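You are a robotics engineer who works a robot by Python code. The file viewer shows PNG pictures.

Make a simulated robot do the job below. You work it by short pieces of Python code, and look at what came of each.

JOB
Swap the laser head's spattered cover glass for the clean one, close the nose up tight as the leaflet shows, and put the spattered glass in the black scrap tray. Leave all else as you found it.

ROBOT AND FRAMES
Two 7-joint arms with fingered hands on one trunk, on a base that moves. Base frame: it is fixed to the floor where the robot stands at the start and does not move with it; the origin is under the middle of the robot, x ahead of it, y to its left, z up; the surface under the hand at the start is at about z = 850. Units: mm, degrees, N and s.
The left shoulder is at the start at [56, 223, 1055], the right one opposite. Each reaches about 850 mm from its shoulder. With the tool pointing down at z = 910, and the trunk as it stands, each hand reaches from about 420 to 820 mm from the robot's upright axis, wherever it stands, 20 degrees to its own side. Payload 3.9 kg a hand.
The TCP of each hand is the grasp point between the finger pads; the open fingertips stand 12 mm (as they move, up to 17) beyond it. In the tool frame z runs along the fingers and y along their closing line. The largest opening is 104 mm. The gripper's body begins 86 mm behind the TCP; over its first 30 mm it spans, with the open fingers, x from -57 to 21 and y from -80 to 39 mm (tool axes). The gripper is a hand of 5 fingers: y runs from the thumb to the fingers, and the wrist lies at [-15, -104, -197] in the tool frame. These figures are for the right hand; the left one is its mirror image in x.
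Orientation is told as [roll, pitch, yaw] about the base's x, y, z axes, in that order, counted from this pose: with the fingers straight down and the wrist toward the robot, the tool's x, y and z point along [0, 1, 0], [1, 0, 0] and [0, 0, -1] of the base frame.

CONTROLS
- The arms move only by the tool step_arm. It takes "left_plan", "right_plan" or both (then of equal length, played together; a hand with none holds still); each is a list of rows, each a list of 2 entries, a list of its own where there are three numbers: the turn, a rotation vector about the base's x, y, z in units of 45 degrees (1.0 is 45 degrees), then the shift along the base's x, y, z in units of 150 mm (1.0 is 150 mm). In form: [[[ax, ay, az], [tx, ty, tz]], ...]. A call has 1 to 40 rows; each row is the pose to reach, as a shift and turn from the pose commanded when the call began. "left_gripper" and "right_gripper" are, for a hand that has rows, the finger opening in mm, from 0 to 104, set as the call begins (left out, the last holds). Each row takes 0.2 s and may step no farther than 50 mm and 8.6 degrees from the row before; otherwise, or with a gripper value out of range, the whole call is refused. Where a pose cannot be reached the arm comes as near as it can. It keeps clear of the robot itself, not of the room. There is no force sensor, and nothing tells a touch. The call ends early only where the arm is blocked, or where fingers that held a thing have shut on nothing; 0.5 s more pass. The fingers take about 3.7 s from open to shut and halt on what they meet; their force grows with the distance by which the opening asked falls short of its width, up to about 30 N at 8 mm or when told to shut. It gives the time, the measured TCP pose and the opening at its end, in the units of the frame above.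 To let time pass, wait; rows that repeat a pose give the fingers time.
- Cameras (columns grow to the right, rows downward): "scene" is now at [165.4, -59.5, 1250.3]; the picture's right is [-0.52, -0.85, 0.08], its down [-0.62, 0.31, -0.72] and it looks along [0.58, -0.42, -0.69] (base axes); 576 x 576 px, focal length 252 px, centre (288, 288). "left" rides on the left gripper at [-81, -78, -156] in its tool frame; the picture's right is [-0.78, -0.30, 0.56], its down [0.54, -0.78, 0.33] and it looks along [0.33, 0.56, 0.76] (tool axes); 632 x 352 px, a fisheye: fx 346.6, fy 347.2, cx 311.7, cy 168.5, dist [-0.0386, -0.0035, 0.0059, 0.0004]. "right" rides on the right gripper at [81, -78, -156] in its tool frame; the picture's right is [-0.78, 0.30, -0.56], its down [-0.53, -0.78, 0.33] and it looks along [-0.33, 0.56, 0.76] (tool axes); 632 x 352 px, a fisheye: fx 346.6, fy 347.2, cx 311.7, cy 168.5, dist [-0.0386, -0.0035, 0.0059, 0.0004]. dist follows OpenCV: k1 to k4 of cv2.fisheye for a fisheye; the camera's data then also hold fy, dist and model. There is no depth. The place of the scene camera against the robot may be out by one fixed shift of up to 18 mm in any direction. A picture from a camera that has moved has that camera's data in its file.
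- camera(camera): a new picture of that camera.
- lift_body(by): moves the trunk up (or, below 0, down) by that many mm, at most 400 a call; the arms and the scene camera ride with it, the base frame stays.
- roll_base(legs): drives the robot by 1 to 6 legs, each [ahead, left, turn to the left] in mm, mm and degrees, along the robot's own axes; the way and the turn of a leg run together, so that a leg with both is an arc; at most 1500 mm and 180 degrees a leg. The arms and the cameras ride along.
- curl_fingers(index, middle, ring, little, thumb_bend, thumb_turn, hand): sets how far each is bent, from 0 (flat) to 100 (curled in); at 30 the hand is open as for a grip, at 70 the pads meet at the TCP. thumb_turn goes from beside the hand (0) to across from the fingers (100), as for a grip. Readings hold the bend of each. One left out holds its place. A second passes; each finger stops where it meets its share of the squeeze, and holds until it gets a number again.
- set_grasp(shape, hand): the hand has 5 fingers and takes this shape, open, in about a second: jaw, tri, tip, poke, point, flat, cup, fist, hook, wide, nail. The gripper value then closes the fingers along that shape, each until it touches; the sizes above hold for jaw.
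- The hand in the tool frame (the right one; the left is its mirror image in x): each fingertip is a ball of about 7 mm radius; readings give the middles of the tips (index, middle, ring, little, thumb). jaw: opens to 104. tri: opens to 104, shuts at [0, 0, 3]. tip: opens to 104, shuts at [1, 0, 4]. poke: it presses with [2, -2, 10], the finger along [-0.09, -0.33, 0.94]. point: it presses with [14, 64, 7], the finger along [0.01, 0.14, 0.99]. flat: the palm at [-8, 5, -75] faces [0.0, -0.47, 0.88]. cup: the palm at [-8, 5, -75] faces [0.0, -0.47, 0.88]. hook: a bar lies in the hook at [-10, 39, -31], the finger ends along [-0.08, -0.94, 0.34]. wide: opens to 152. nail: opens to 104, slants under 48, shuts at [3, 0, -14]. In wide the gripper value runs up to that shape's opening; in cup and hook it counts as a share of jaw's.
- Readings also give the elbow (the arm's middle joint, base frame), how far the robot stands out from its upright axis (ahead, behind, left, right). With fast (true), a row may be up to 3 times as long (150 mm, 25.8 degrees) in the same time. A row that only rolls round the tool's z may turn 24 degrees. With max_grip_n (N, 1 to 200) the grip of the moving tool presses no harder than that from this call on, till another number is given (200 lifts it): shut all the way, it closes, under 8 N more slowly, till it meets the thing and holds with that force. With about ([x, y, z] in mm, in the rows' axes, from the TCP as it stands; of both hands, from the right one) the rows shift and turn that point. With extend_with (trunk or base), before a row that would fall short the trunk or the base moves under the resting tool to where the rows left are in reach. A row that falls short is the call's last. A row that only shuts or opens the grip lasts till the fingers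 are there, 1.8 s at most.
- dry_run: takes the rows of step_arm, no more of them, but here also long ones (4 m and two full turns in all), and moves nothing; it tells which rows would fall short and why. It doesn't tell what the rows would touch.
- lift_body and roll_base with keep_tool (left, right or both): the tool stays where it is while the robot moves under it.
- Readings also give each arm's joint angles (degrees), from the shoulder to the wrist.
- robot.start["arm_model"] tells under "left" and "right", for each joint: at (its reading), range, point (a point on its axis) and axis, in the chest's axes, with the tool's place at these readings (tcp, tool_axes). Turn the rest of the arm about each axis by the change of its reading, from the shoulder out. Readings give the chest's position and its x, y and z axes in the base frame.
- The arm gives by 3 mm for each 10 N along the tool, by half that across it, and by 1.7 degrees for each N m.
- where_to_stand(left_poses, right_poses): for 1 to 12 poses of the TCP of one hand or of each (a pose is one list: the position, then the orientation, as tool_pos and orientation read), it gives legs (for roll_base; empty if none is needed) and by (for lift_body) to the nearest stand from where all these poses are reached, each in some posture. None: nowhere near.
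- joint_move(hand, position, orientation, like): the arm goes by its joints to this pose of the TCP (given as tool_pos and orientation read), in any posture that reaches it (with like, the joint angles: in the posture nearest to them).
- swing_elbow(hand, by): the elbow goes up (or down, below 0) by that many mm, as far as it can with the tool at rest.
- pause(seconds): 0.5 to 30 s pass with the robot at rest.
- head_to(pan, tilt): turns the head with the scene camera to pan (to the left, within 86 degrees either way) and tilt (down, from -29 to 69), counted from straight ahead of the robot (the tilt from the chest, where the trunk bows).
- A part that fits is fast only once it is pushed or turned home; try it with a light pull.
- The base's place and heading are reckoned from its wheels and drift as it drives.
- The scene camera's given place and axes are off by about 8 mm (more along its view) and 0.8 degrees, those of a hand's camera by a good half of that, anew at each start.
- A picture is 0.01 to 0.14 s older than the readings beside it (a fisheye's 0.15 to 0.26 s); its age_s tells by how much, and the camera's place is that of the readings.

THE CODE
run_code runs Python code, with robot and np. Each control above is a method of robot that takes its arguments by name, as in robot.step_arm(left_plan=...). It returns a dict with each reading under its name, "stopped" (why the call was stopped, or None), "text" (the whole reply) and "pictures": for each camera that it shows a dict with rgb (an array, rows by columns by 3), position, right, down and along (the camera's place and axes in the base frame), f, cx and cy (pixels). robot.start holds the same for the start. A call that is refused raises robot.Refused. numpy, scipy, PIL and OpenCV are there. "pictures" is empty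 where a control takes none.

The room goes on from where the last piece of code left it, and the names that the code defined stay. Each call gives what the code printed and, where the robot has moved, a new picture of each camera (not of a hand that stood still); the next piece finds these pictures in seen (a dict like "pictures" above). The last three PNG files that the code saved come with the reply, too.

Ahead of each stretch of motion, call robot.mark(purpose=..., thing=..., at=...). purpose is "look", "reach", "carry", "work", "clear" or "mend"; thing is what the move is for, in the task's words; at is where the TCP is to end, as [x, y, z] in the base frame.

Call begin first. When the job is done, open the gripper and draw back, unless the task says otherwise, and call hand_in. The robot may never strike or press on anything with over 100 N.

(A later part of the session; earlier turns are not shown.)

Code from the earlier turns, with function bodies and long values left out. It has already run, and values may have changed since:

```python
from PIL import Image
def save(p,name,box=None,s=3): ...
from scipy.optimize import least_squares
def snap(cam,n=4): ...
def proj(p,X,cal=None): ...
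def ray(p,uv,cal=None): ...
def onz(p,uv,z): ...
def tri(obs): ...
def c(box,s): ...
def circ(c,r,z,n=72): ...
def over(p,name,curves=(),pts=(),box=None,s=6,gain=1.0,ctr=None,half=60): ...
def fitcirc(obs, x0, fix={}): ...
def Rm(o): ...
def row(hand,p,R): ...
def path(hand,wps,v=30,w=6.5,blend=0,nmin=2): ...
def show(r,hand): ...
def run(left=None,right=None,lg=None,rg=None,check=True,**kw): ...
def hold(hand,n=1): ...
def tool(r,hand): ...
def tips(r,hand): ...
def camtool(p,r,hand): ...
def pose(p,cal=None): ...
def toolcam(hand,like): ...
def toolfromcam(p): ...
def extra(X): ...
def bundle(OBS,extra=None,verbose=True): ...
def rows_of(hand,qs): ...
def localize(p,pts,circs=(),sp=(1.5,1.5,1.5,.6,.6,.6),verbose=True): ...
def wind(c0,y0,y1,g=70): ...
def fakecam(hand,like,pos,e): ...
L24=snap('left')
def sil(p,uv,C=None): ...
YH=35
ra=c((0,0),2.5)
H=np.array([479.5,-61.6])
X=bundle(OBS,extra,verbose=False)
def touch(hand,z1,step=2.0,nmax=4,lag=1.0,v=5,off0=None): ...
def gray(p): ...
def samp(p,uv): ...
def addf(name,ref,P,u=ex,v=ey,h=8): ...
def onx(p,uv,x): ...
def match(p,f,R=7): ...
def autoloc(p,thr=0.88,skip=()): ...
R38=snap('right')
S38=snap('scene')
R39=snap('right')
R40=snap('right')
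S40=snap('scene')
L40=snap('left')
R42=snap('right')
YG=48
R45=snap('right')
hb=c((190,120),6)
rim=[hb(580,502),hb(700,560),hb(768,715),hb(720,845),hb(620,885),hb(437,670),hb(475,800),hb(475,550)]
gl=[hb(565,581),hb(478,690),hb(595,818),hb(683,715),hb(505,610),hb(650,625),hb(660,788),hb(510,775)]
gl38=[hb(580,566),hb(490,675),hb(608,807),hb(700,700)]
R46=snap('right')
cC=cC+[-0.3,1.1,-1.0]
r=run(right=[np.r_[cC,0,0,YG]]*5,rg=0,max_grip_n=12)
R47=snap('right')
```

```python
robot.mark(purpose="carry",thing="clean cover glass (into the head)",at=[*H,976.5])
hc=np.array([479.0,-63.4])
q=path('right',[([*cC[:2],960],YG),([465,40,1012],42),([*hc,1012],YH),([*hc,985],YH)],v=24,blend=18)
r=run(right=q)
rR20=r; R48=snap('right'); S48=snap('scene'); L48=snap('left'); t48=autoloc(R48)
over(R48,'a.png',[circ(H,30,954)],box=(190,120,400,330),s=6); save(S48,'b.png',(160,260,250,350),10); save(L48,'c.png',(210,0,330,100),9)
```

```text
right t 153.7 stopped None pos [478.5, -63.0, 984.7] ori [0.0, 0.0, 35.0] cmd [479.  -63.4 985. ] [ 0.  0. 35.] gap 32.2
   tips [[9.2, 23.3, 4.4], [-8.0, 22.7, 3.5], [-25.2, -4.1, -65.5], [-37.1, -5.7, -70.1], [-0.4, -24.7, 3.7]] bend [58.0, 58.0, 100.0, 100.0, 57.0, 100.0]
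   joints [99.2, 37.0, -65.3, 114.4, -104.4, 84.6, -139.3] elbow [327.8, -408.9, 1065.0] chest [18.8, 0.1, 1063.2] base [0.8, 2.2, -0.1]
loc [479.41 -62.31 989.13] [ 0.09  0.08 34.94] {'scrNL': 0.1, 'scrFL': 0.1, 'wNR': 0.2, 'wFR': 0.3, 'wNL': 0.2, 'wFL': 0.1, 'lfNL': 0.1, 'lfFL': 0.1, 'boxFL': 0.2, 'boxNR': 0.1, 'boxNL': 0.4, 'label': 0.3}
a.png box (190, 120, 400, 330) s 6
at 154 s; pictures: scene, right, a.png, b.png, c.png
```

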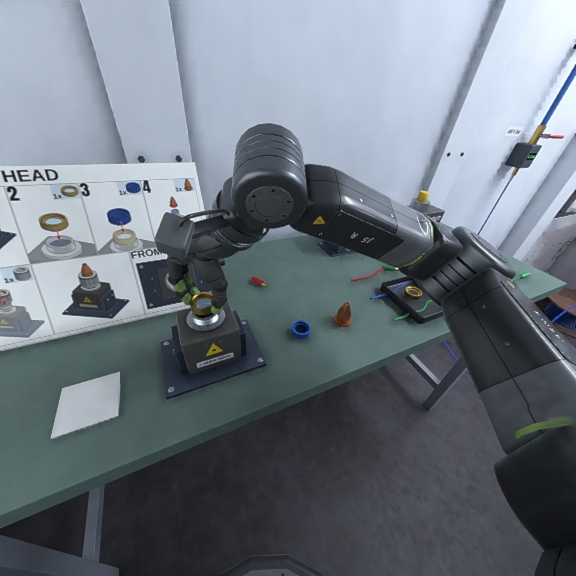

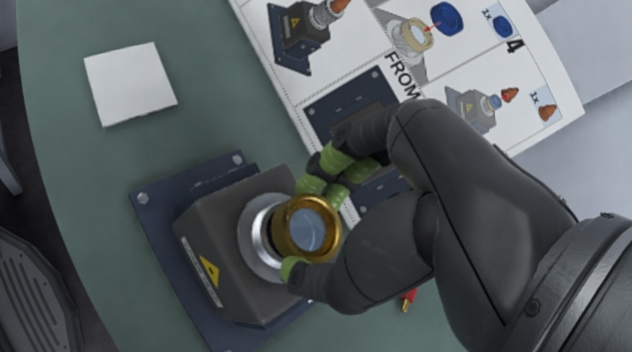

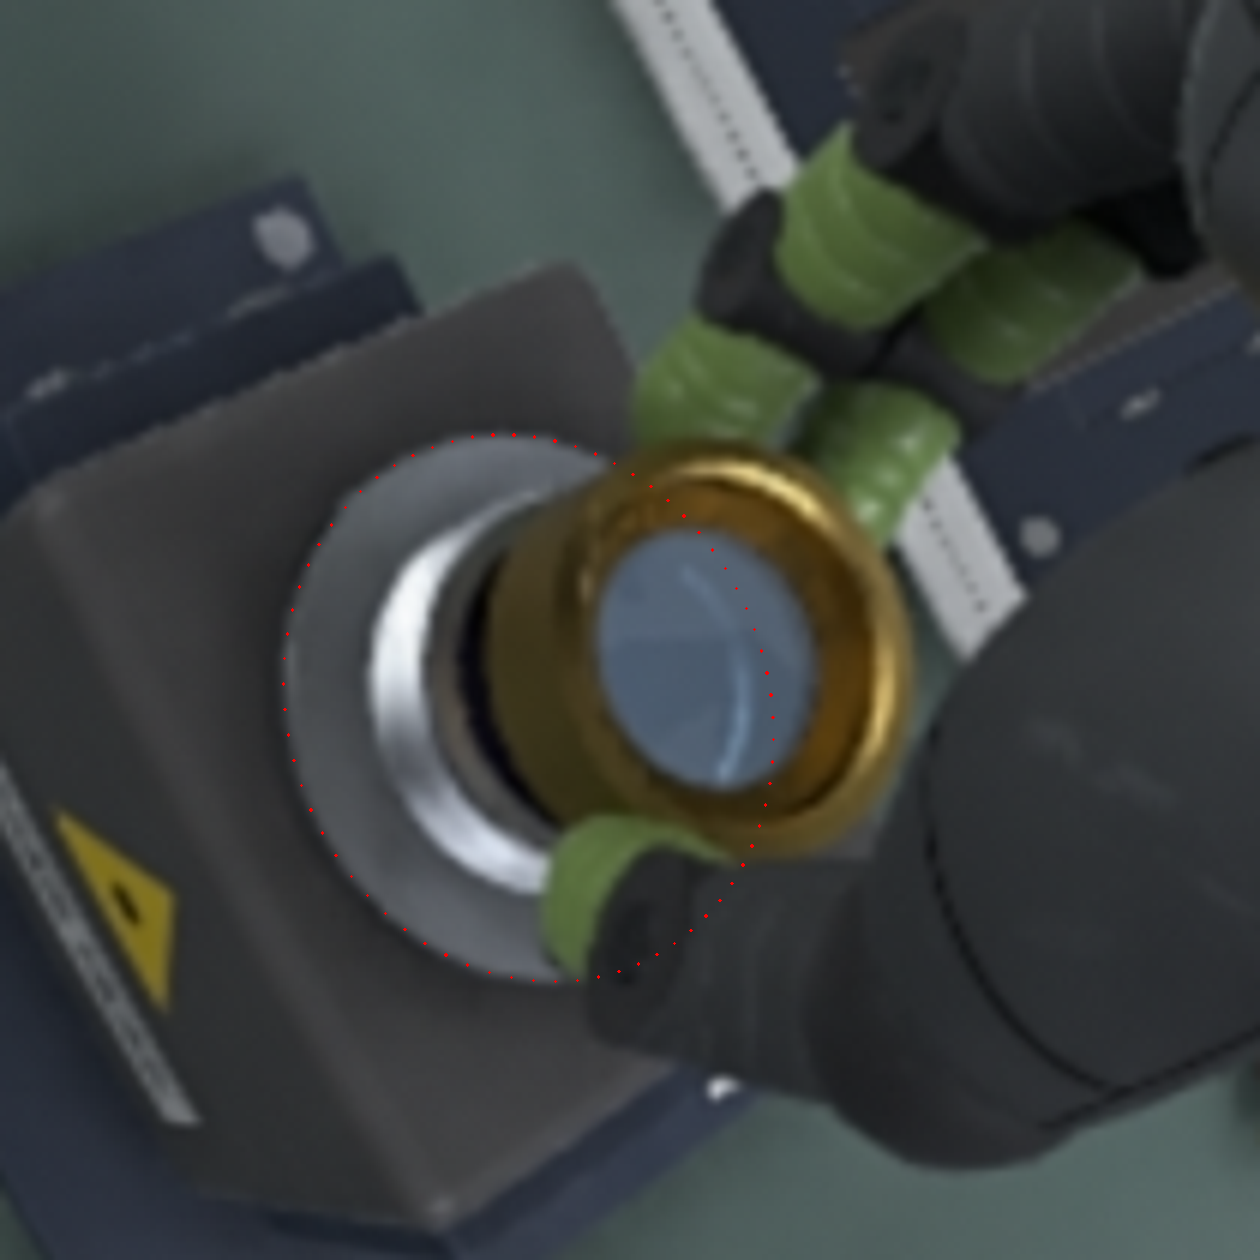

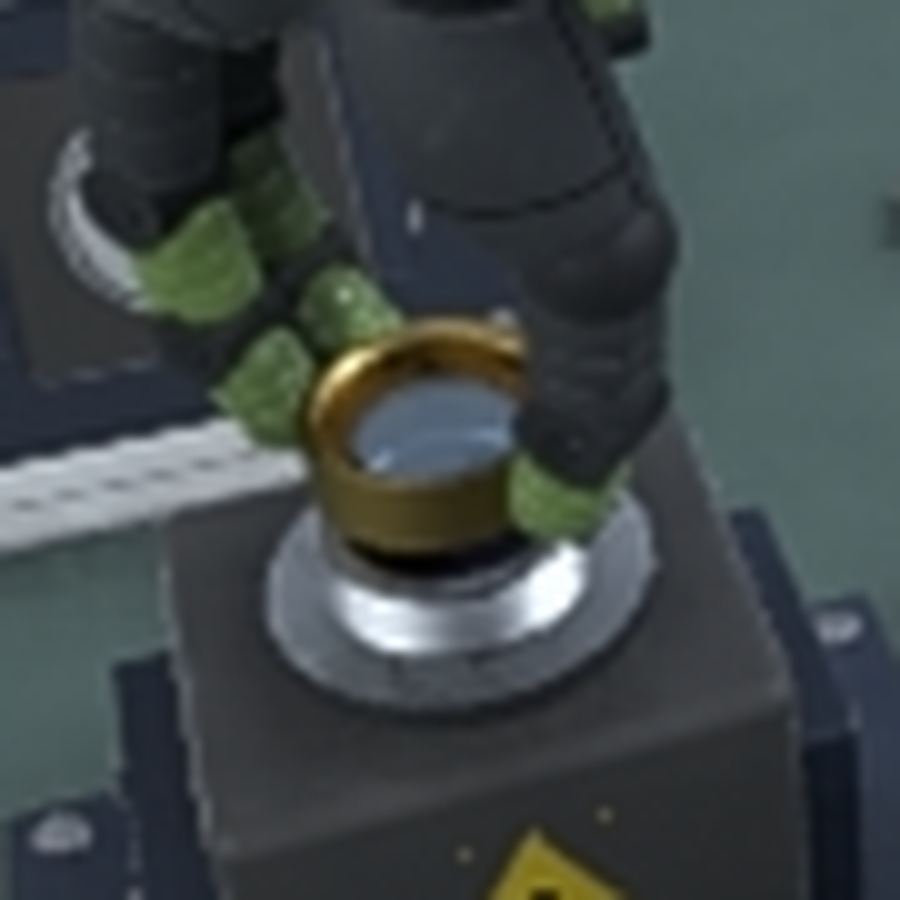

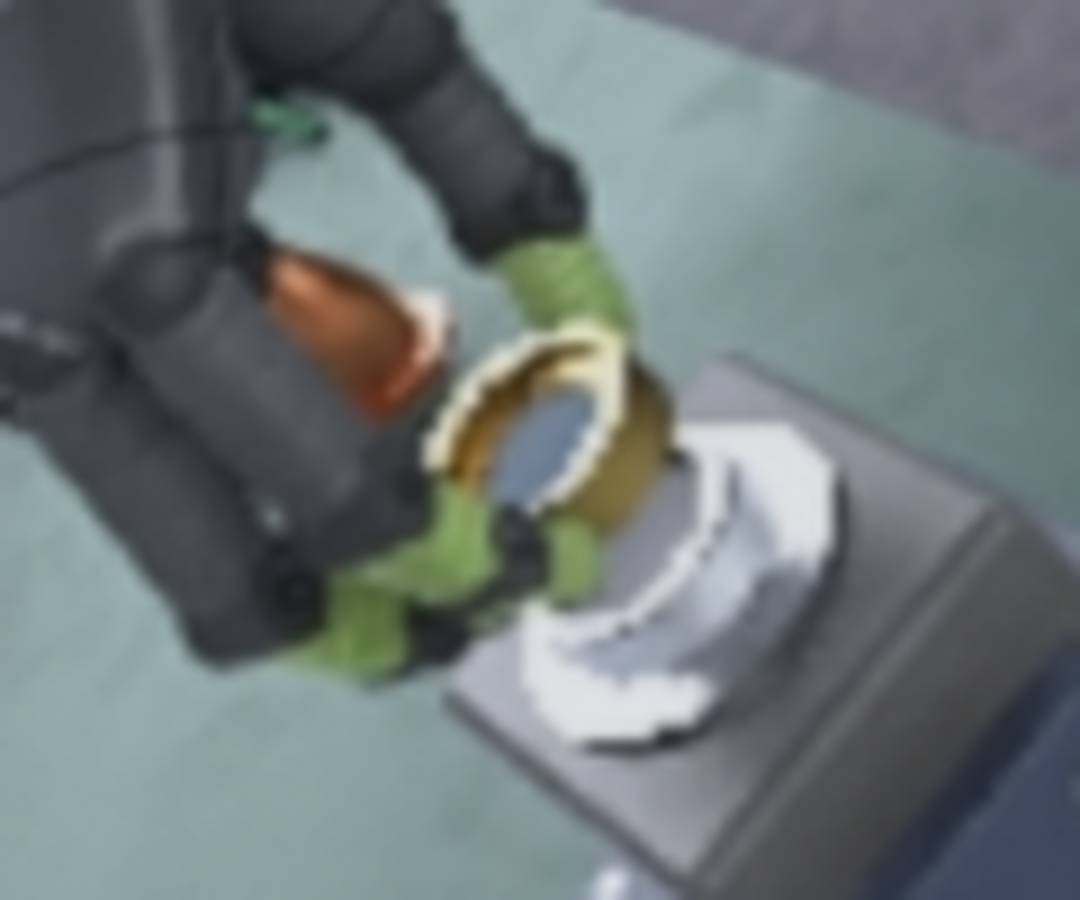

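```python
r=run(right=path('right',[([*hc,971.5],YH)],v=3))
rR21=r; R49=snap('right'); S49=snap('scene'); L49=snap('left'); t49=autoloc(R49)
over(R49,'a.png',[circ(H,30,954),circ(H,20,978.3),circ(H,20,966.3)],box=(190,120,400,330),s=6); save(S49,'b.png',(160,260,250,350),8); save(L49,'c.png',(210,0,330,100),7)
```

```text
right t 155.3 stopped None pos [477.6, -63.4, 974.8] ori [0.0, -0.1, 35.0] cmd [479.  -63.4 971.5] [ 0.  0. 35.] gap 32.7
   tips [[8.9, 22.4, 3.4], [-8.7, 22.4, 3.8], [-25.2, -4.1, -65.5], [-37.1, -4.9, -70.4], [-0.5, -25.8, 3.1]] bend [58.0, 58.0, 100.0, 100.0, 56.0, 100.0]
   joints [98.0, 37.5, -65.8, 115.2, -105.5, 83.7, -139.2] elbow [327.1, -408.3, 1060.6] chest [16.8, -0.3, 1062.6] base [0.8, 2.2, -0.1]
loc [479.16 -62.63 976.4 ] [ 0.03 -0.05 34.9 ] {'scrNL': 0.2, 'scrFL': 0.3, 'wNR': 0.3, 'wFR': 0.3, 'wNL': 0.3, 'wFL': 0.1, 'lfNL': 0.1, 'lfFL': 0.3, 'boxFL': 0.4, 'boxNR': 0.2, 'boxNL': 0.2, 'label': 0.2}
a.png box (190, 120, 400, 330) s 6
at 155 s; pictures: scene, right, a.png, b.png, c.png
```

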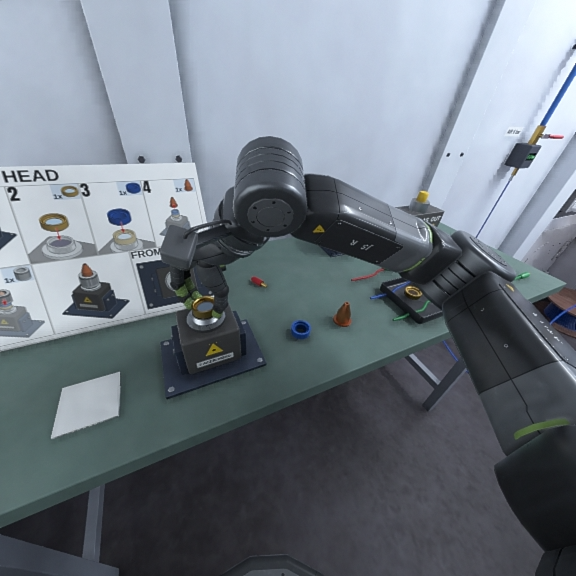

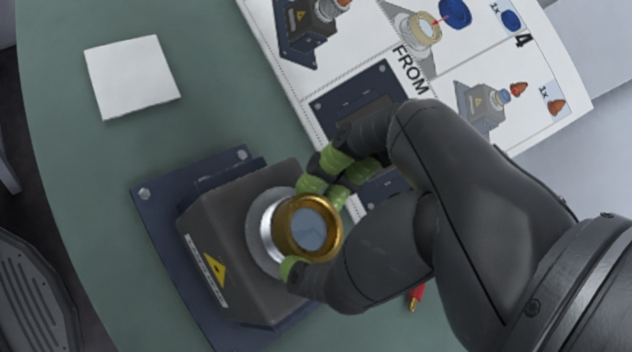

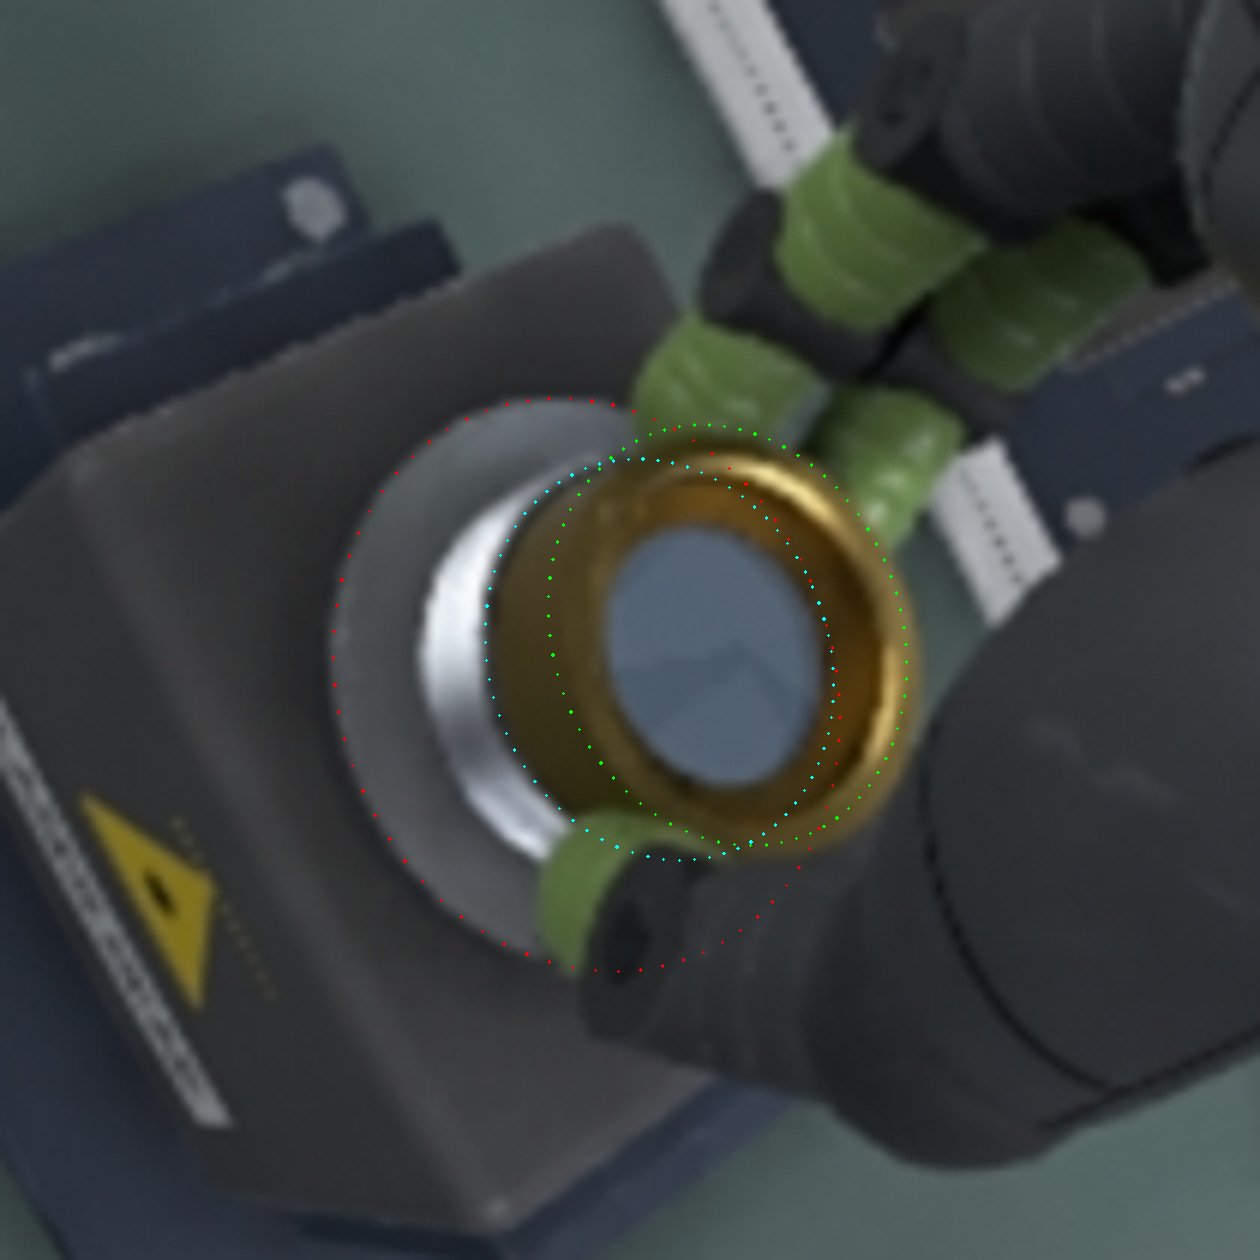

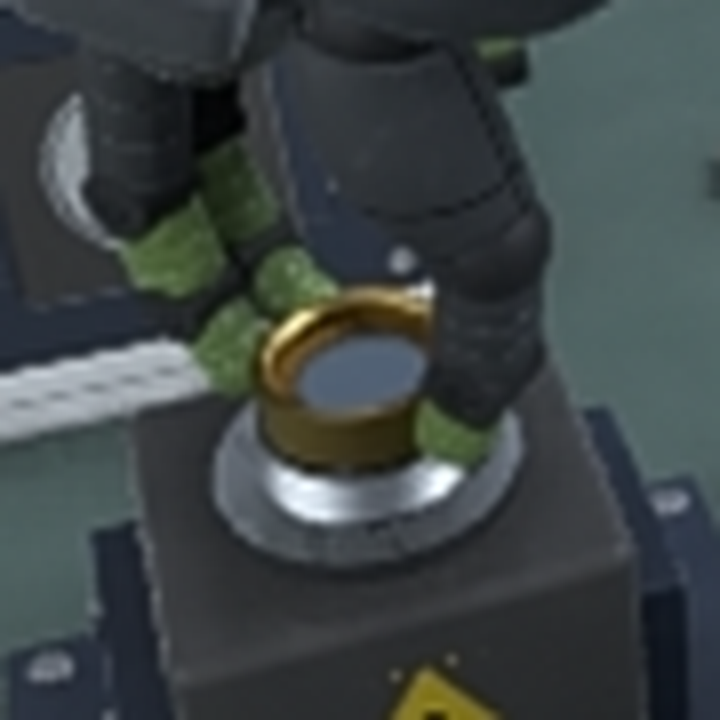

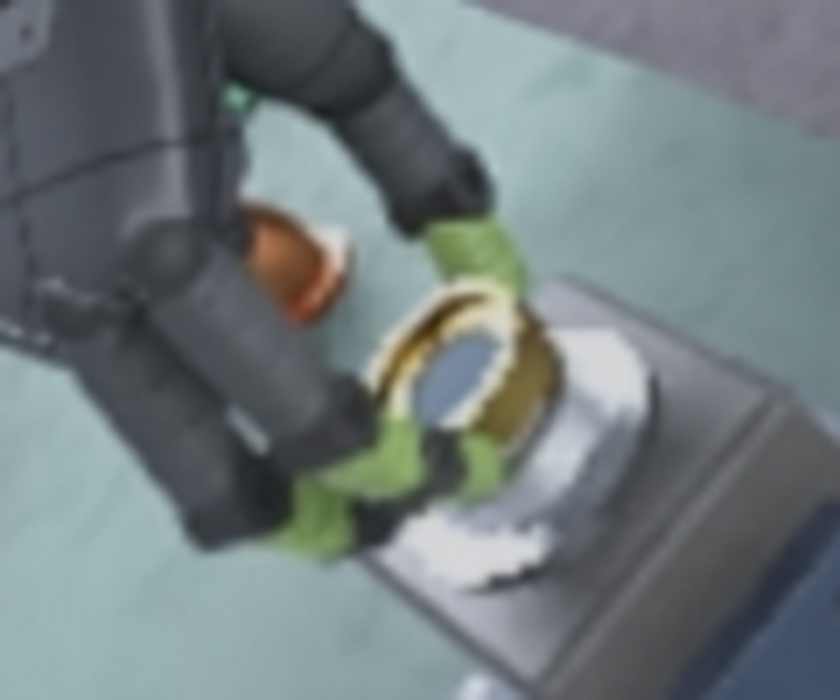

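```python
def strip(ps,box,s,name,gain=1.0):
    ims=[np.asarray(Image.fromarray(np.clip(p['rgb']*gain,0,255).astype(np.uint8)).crop(box).resize(((box[2]-box[0])*s,(box[3]-box[1])*s),Image.BICUBIC)) for p in ps]
    Image.fromarray(np.hstack(ims)).save(name)
strip([L40,L49],(250,32,310,90),13,'a.png'); strip([S40,S49],(178,280,234,336),14,'b.png')
print(fitcirc([(R49,[hb(700,526),hb(606,640),hb(728,786),hb(823,675)])],[479,-61,974,13],{2:974.3}),fitcirc([(R40,[hb(697,512),hb(598,630),hb(725,773),hb(822,660)])],[479,-61,974,13],{2:974.3}))
print('barrel lip R48',fitcirc([(R48,[hb(424,670),hb(447,565),hb(510,505),hb(460,785),hb(540,850)])],[479,-61,966,20],{2:966.3,3:20.3}))
print('barrel lip R42',fitcirc([(R42,[hb(392,680),hb(420,570),hb(490,510),hb(425,785),hb(520,857)])],[479,-61,966,20],{2:966.3,3:20.3}))
```

```text
(array([479.19, -62.97, 974.3 ,  12.38]), array([ 0.1, -0.2,  0.2, -0.1])) (array([478.57, -61.67, 974.3 ,  12.55]), array([-0.,  0., -0.,  0.]))
barrel lip R48 (array([480.07, -61.09, 966.3 ,  20.3 ]), array([ 0.1,  0. , -0.3,  0.3, -0.4]))
barrel lip R42 (array([479.77, -61.54, 966.3 ,  20.3 ]), array([ 0.2, -0.2, -0.2,  0.3, -0.5]))
at 155 s; pictures: a.png, b.png
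```

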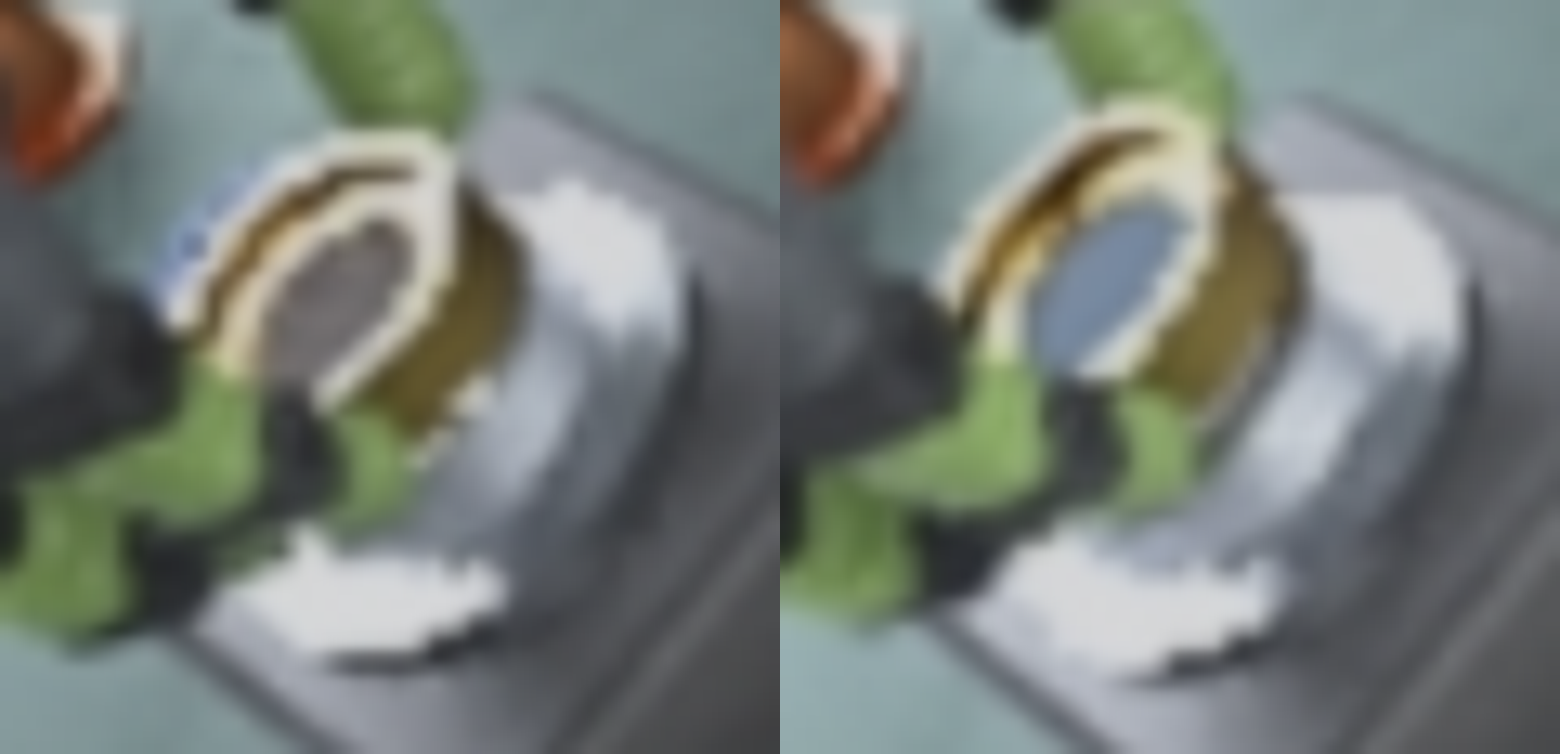

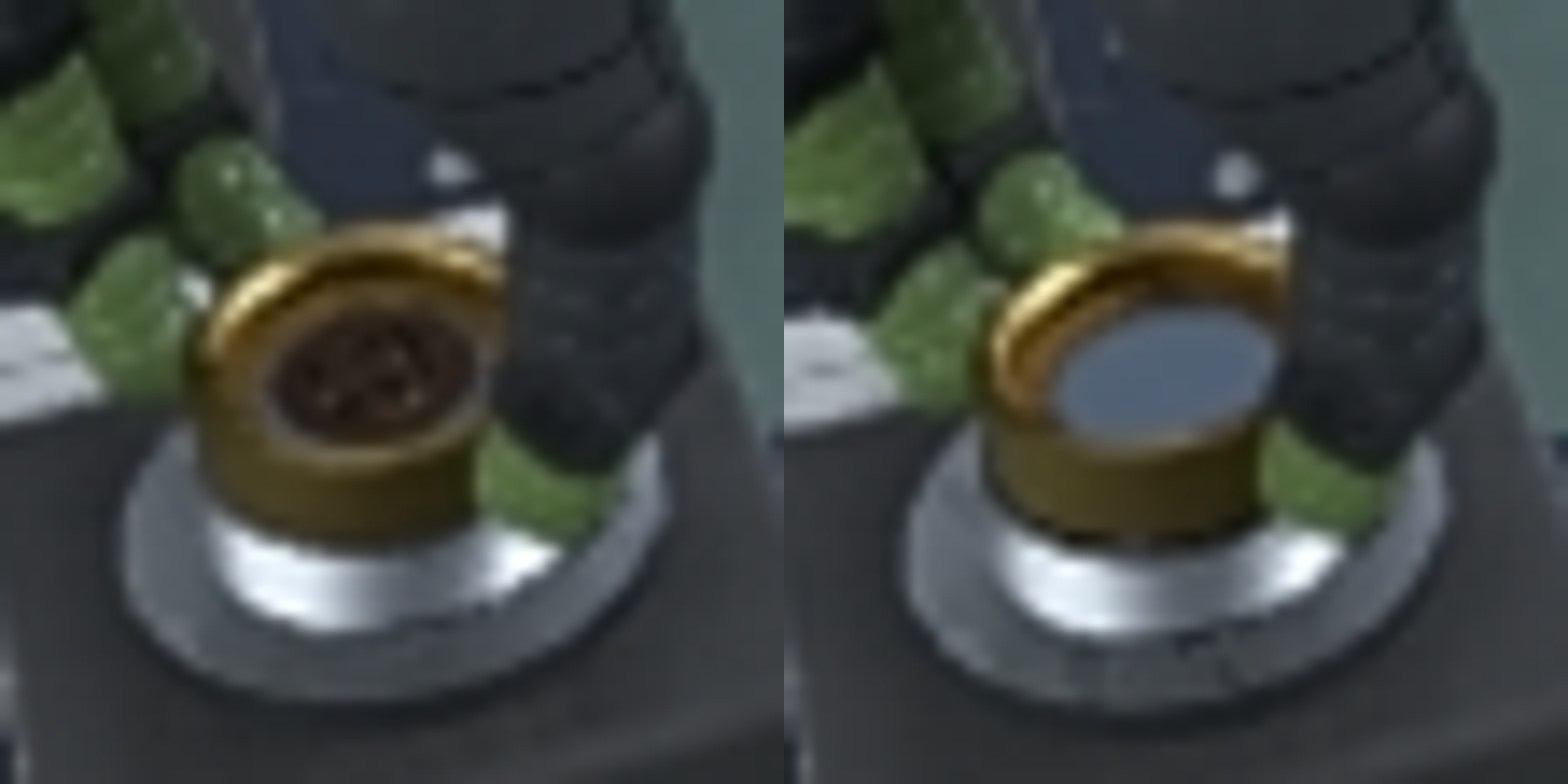

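```python
def shift(pa,pb,box,mask=None):
    # image shift of static region from pa to pb
    xs,ys=np.meshgrid(np.arange(box[0],box[2])+.5,np.arange(box[1],box[3])+.5); uv=np.c_[xs.ravel(),ys.ravel()]
    t=samp(pa,uv); t=(t-t.mean())/t.std()
    def f(d): s=samp(pb,uv+d); return (s-s.mean())/s.std()-t
    return least_squares(f,[0.1,0.1],diff_step=None,x_scale=1).x
print('L shift',shift(L40,L49,(305,70,385,140)),'S shift',shift(S40,S49,(160,335,270,398)))
lz=c((250,32),13); sz=c((178,280),14)
for p in (L40,L49): p['d']=np.zeros(6)
def like(ref,p,box):
    q={k:v for k,v in ref.items()}; d=shift(ref,p,box); q['cx']=ref['cx']+d[0]; q['cy']=ref['cy']+d[1]; q['rgb']=p['rgb']; q.pop('_g',None); return q
LB=(305,70,385,140); SB=(160,335,270,398)
print(tri([(like(L24,L40,LB),lz(337,305)),(like(S38,S40,SB),sz(377,377)),(R40,hb(711,643))]))
print(tri([(like(L24,L49,LB),lz(1108-780,283)),(like(S38,S49,SB),sz(1166-784,374)),(R49,hb(714,657))]))
```

```text
L shift [0.05 0.35] S shift [-0.1   0.35]
(array([478.68, -61.89, 974.45]), [array([ 0.2, -0.1]), array([-0. ,  0.1]), array([ 0.9, -0.1])])
(array([477.04, -62.66, 977.09]), [array([ 0.2, -0. ]), array([0., 0.]), array([ 0.5, -0.1])])
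at 155 s; pictures: none, as the robot has not moved
```

```python
hc2=hc+[1.8,1.0]
q=[np.r_[hc+[0.5,0.3],974.5,0,0,YH],np.r_[hc2,975,0,0,YH],np.r_[hc2,973.5,0,0,YH],np.r_[hc2,972,0,0,YH],np.r_[hc2,970.5,0,0,YH]]
r=run(right=q)
rR22=r; R50=snap('right'); S50=snap('scene'); L50=snap('left'); t50=autoloc(R50)
strip([L40,L50],(250,32,310,90),13,'a.png'); strip([S40,S50],(178,280,234,336),14,'b.png')
over(R50,'c.png',[circ(H,30,954),circ(H,20,978.3),circ(H,20,966.3)],box=(190,120,400,330),s=6)
```

```text
right t 156.5 stopped None pos [480.1, -62.3, 972.3] ori [0.0, -0.1, 35.0] cmd [480.8 -62.4 970.5] [ 0.  0. 35.] gap 32.7
   tips [[8.9, 22.4, 3.4], [-8.7, 22.4, 3.8], [-25.2, -4.1, -65.5], [-37.1, -4.9, -70.4], [-0.5, -25.8, 3.1]] bend [58.0, 58.0, 100.0, 100.0, 56.0, 100.0]
   joints [97.8, 37.3, -66.1, 115.0, -105.9, 83.4, -139.3] elbow [324.4, -408.4, 1056.3] chest [19.6, 0.3, 1061.6] base [0.8, 2.2, -0.1]
loc [481.44 -61.51 974.85] [ 0.03 -0.05 34.89] {'scrNL': 0.1, 'scrFL': 0.2, 'wNR': 0.1, 'wFR': 0.2, 'wNL': 0.2, 'wFL': 0.1, 'lfNL': 0.0, 'lfFL': 0.1, 'boxFL': 0.2, 'boxNR': 0.1, 'boxNL': 0.1, 'label': 0.3}
c.png box (190, 120, 400, 330) s 6
at 157 s; pictures: scene, a.png, b.png, c.png
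```

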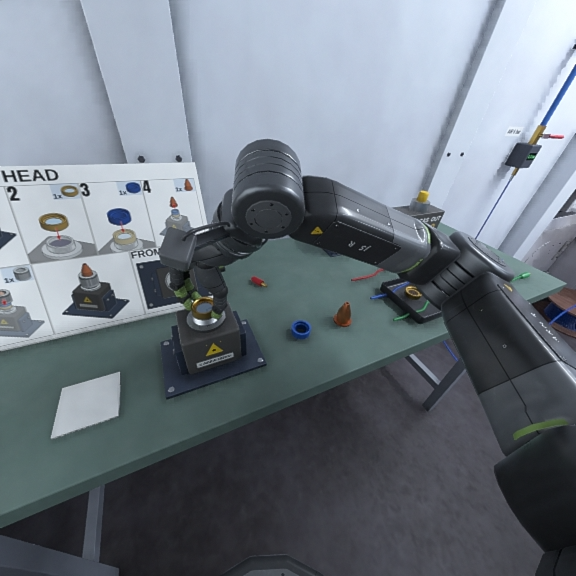

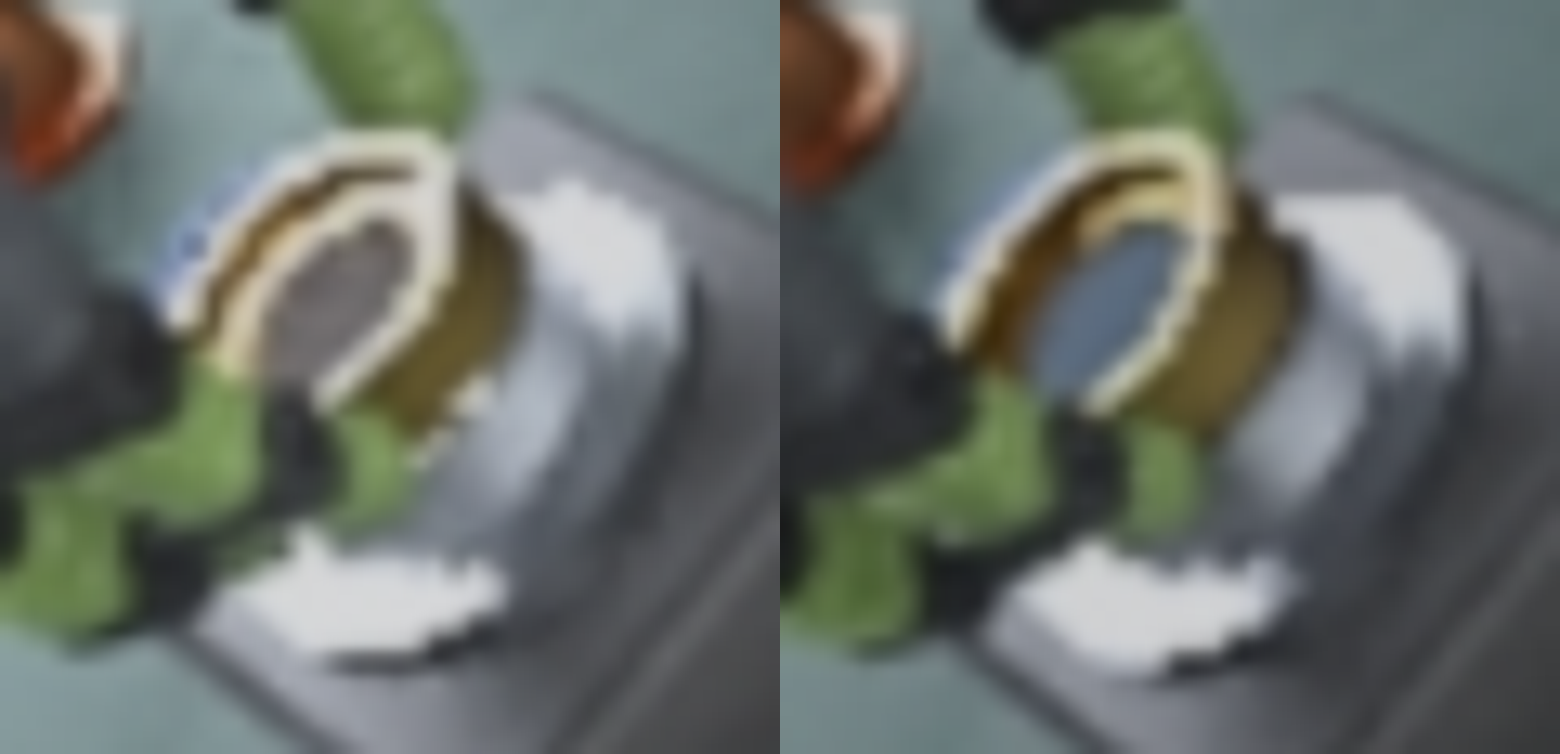

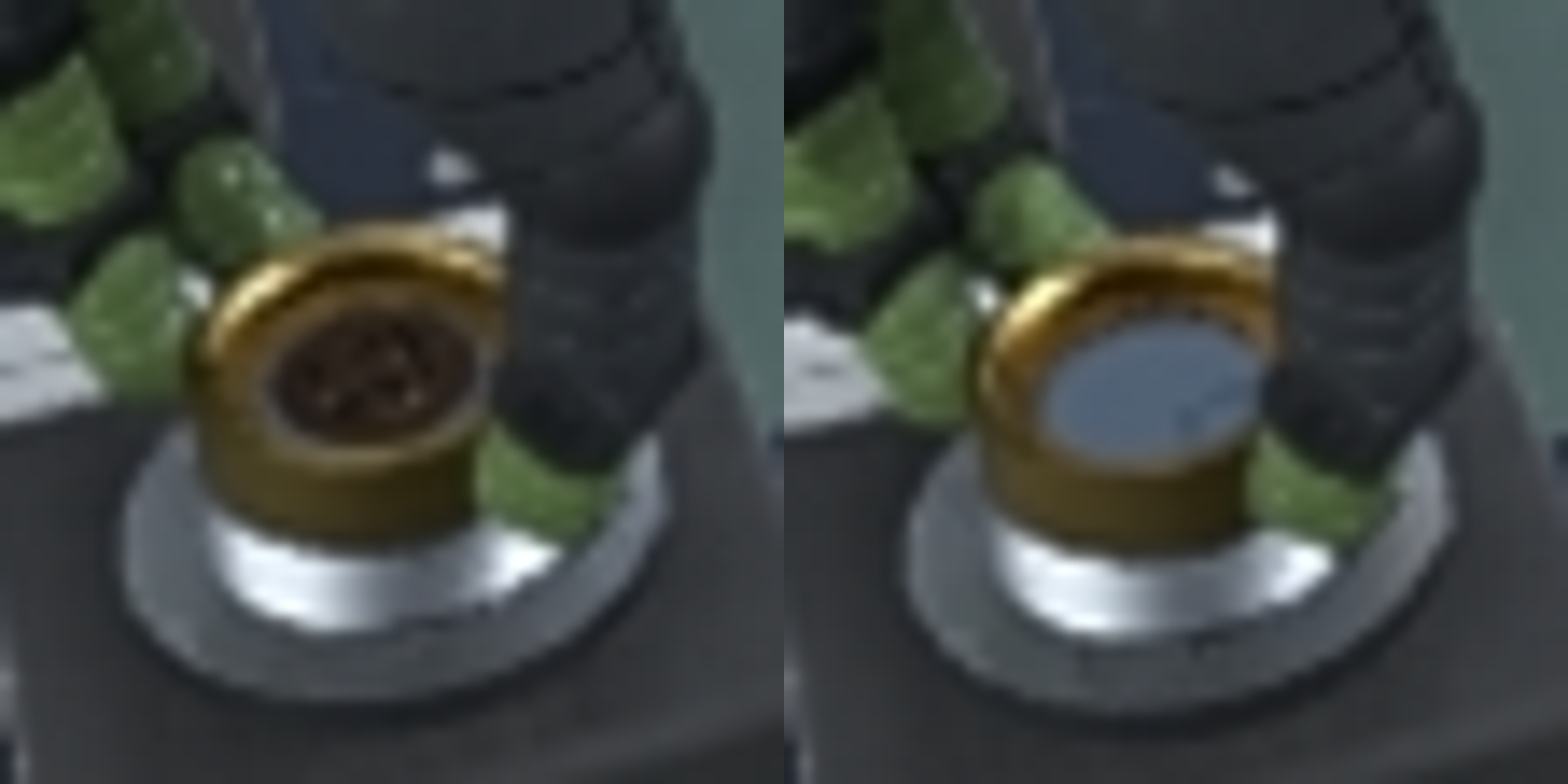

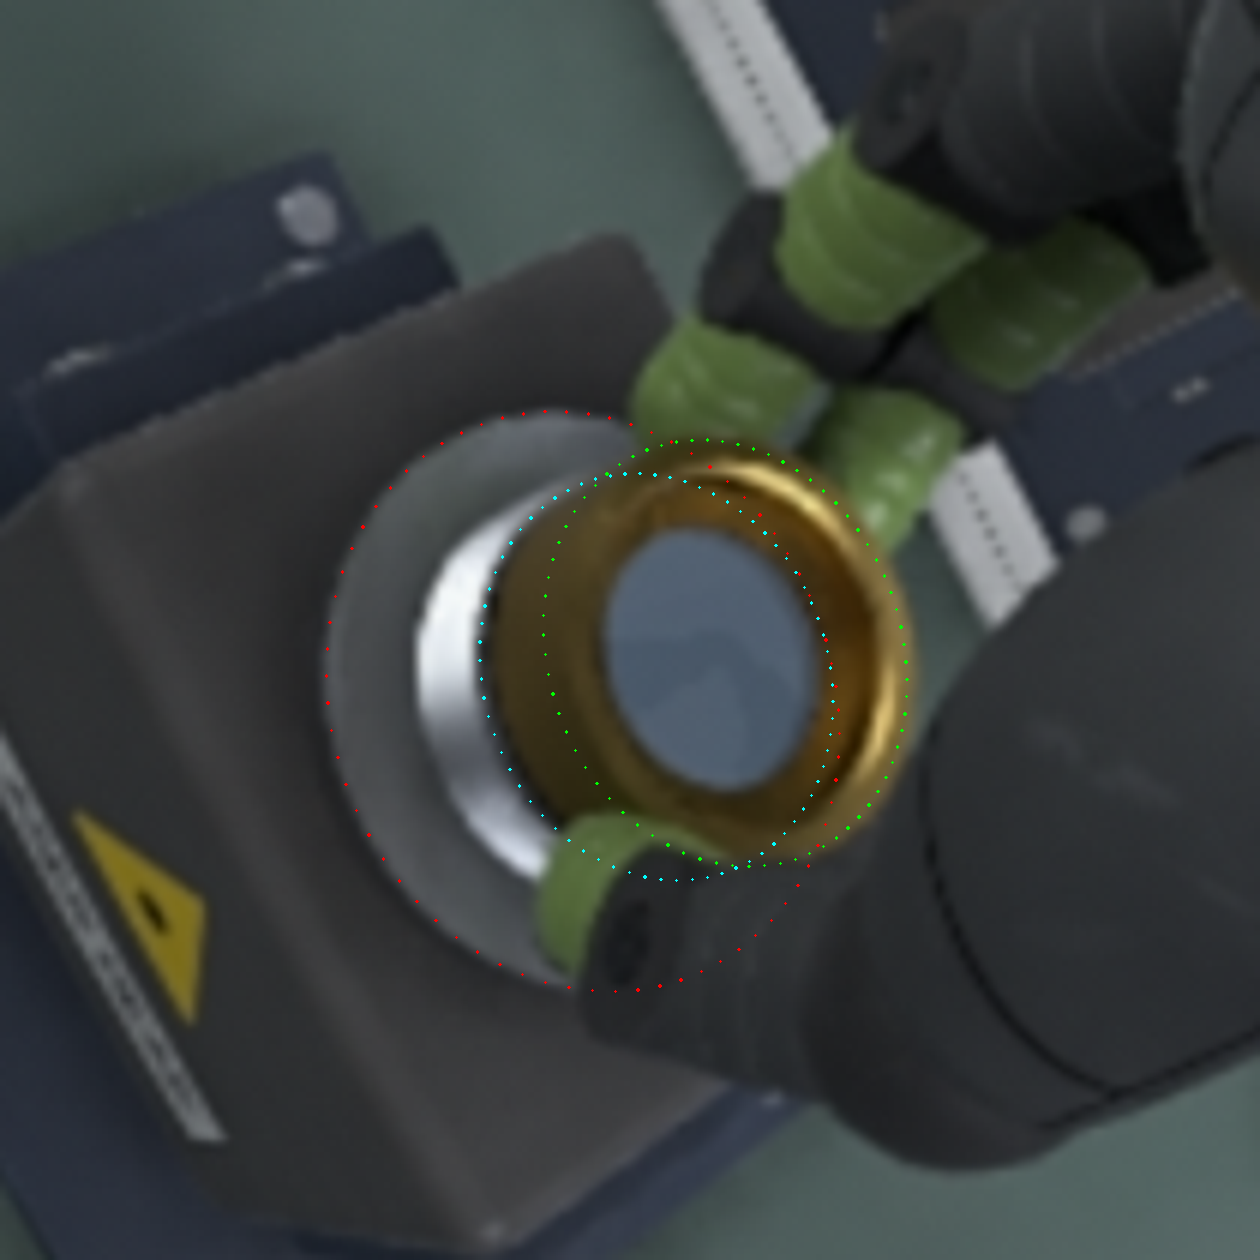

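```python
print(tri([(like(L24,L50,LB),lz(1108-780,309)),(like(S38,S50,SB),sz(1158-784,389)),(R50,hb(712,659))]))
robot.mark(purpose="clear",thing="clean cover glass",at=[*H,1012])
r=run(right=[np.r_[hc2+[-0.5,0],970.8,0,0,YH]]*4,rg=58)
rR23=r; R51=snap('right'); S51=snap('scene'); L51=snap('left'); t51=autoloc(R51)
strip([L40,L51],(250,32,310,90),13,'a.png'); strip([S40,S51],(178,280,234,336),14,'b.png')
over(R51,'c.png',[circ(H,30,954),circ(H,20,978.3),circ(H,20,966.3)],box=(190,120,400,330),s=6)
```

```text
(array([479.02, -61.8 , 974.93]), [array([0.7, 0.1]), array([ 0.1, -0.6]), array([0.1, 0.4])])
right t 158.6 stopped None pos [479.5, -62.7, 971.4] ori [0.1, 0.0, 35.0] cmd [480.3 -62.4 970.8] [ 0.  0. 35.] gap 58.7
   tips [[8.7, 36.3, 3.2], [-9.1, 37.5, 4.6], [-25.2, -7.3, -55.9], [-37.0, -7.7, -61.5], [0.6, -37.0, 3.8]] bend [47.0, 47.0, 95.0, 96.0, 47.0, 100.0]
   joints [97.7, 37.5, -66.1, 115.2, -105.9, 83.4, -139.1] elbow [326.5, -409.6, 1055.3] chest [19.6, 0.2, 1061.6] base [0.8, 2.2, -0.1]
loc [480.1  -62.07 972.11] [ 0.08  0.06 34.92] {'scrNL': 0.3, 'scrFL': 0.2, 'wNR': 0.2, 'wFR': 0.1, 'wNL': 0.1, 'wFL': 0.1, 'lfNL': 0.1, 'lfFL': 0.1, 'boxFL': 0.3, 'boxNR': 0.5, 'boxNL': 0.1, 'label': 0.3}
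c.png box (190, 120, 400, 330) s 6
at 159 s; pictures: scene, right, a.png, b.png, c.png
```

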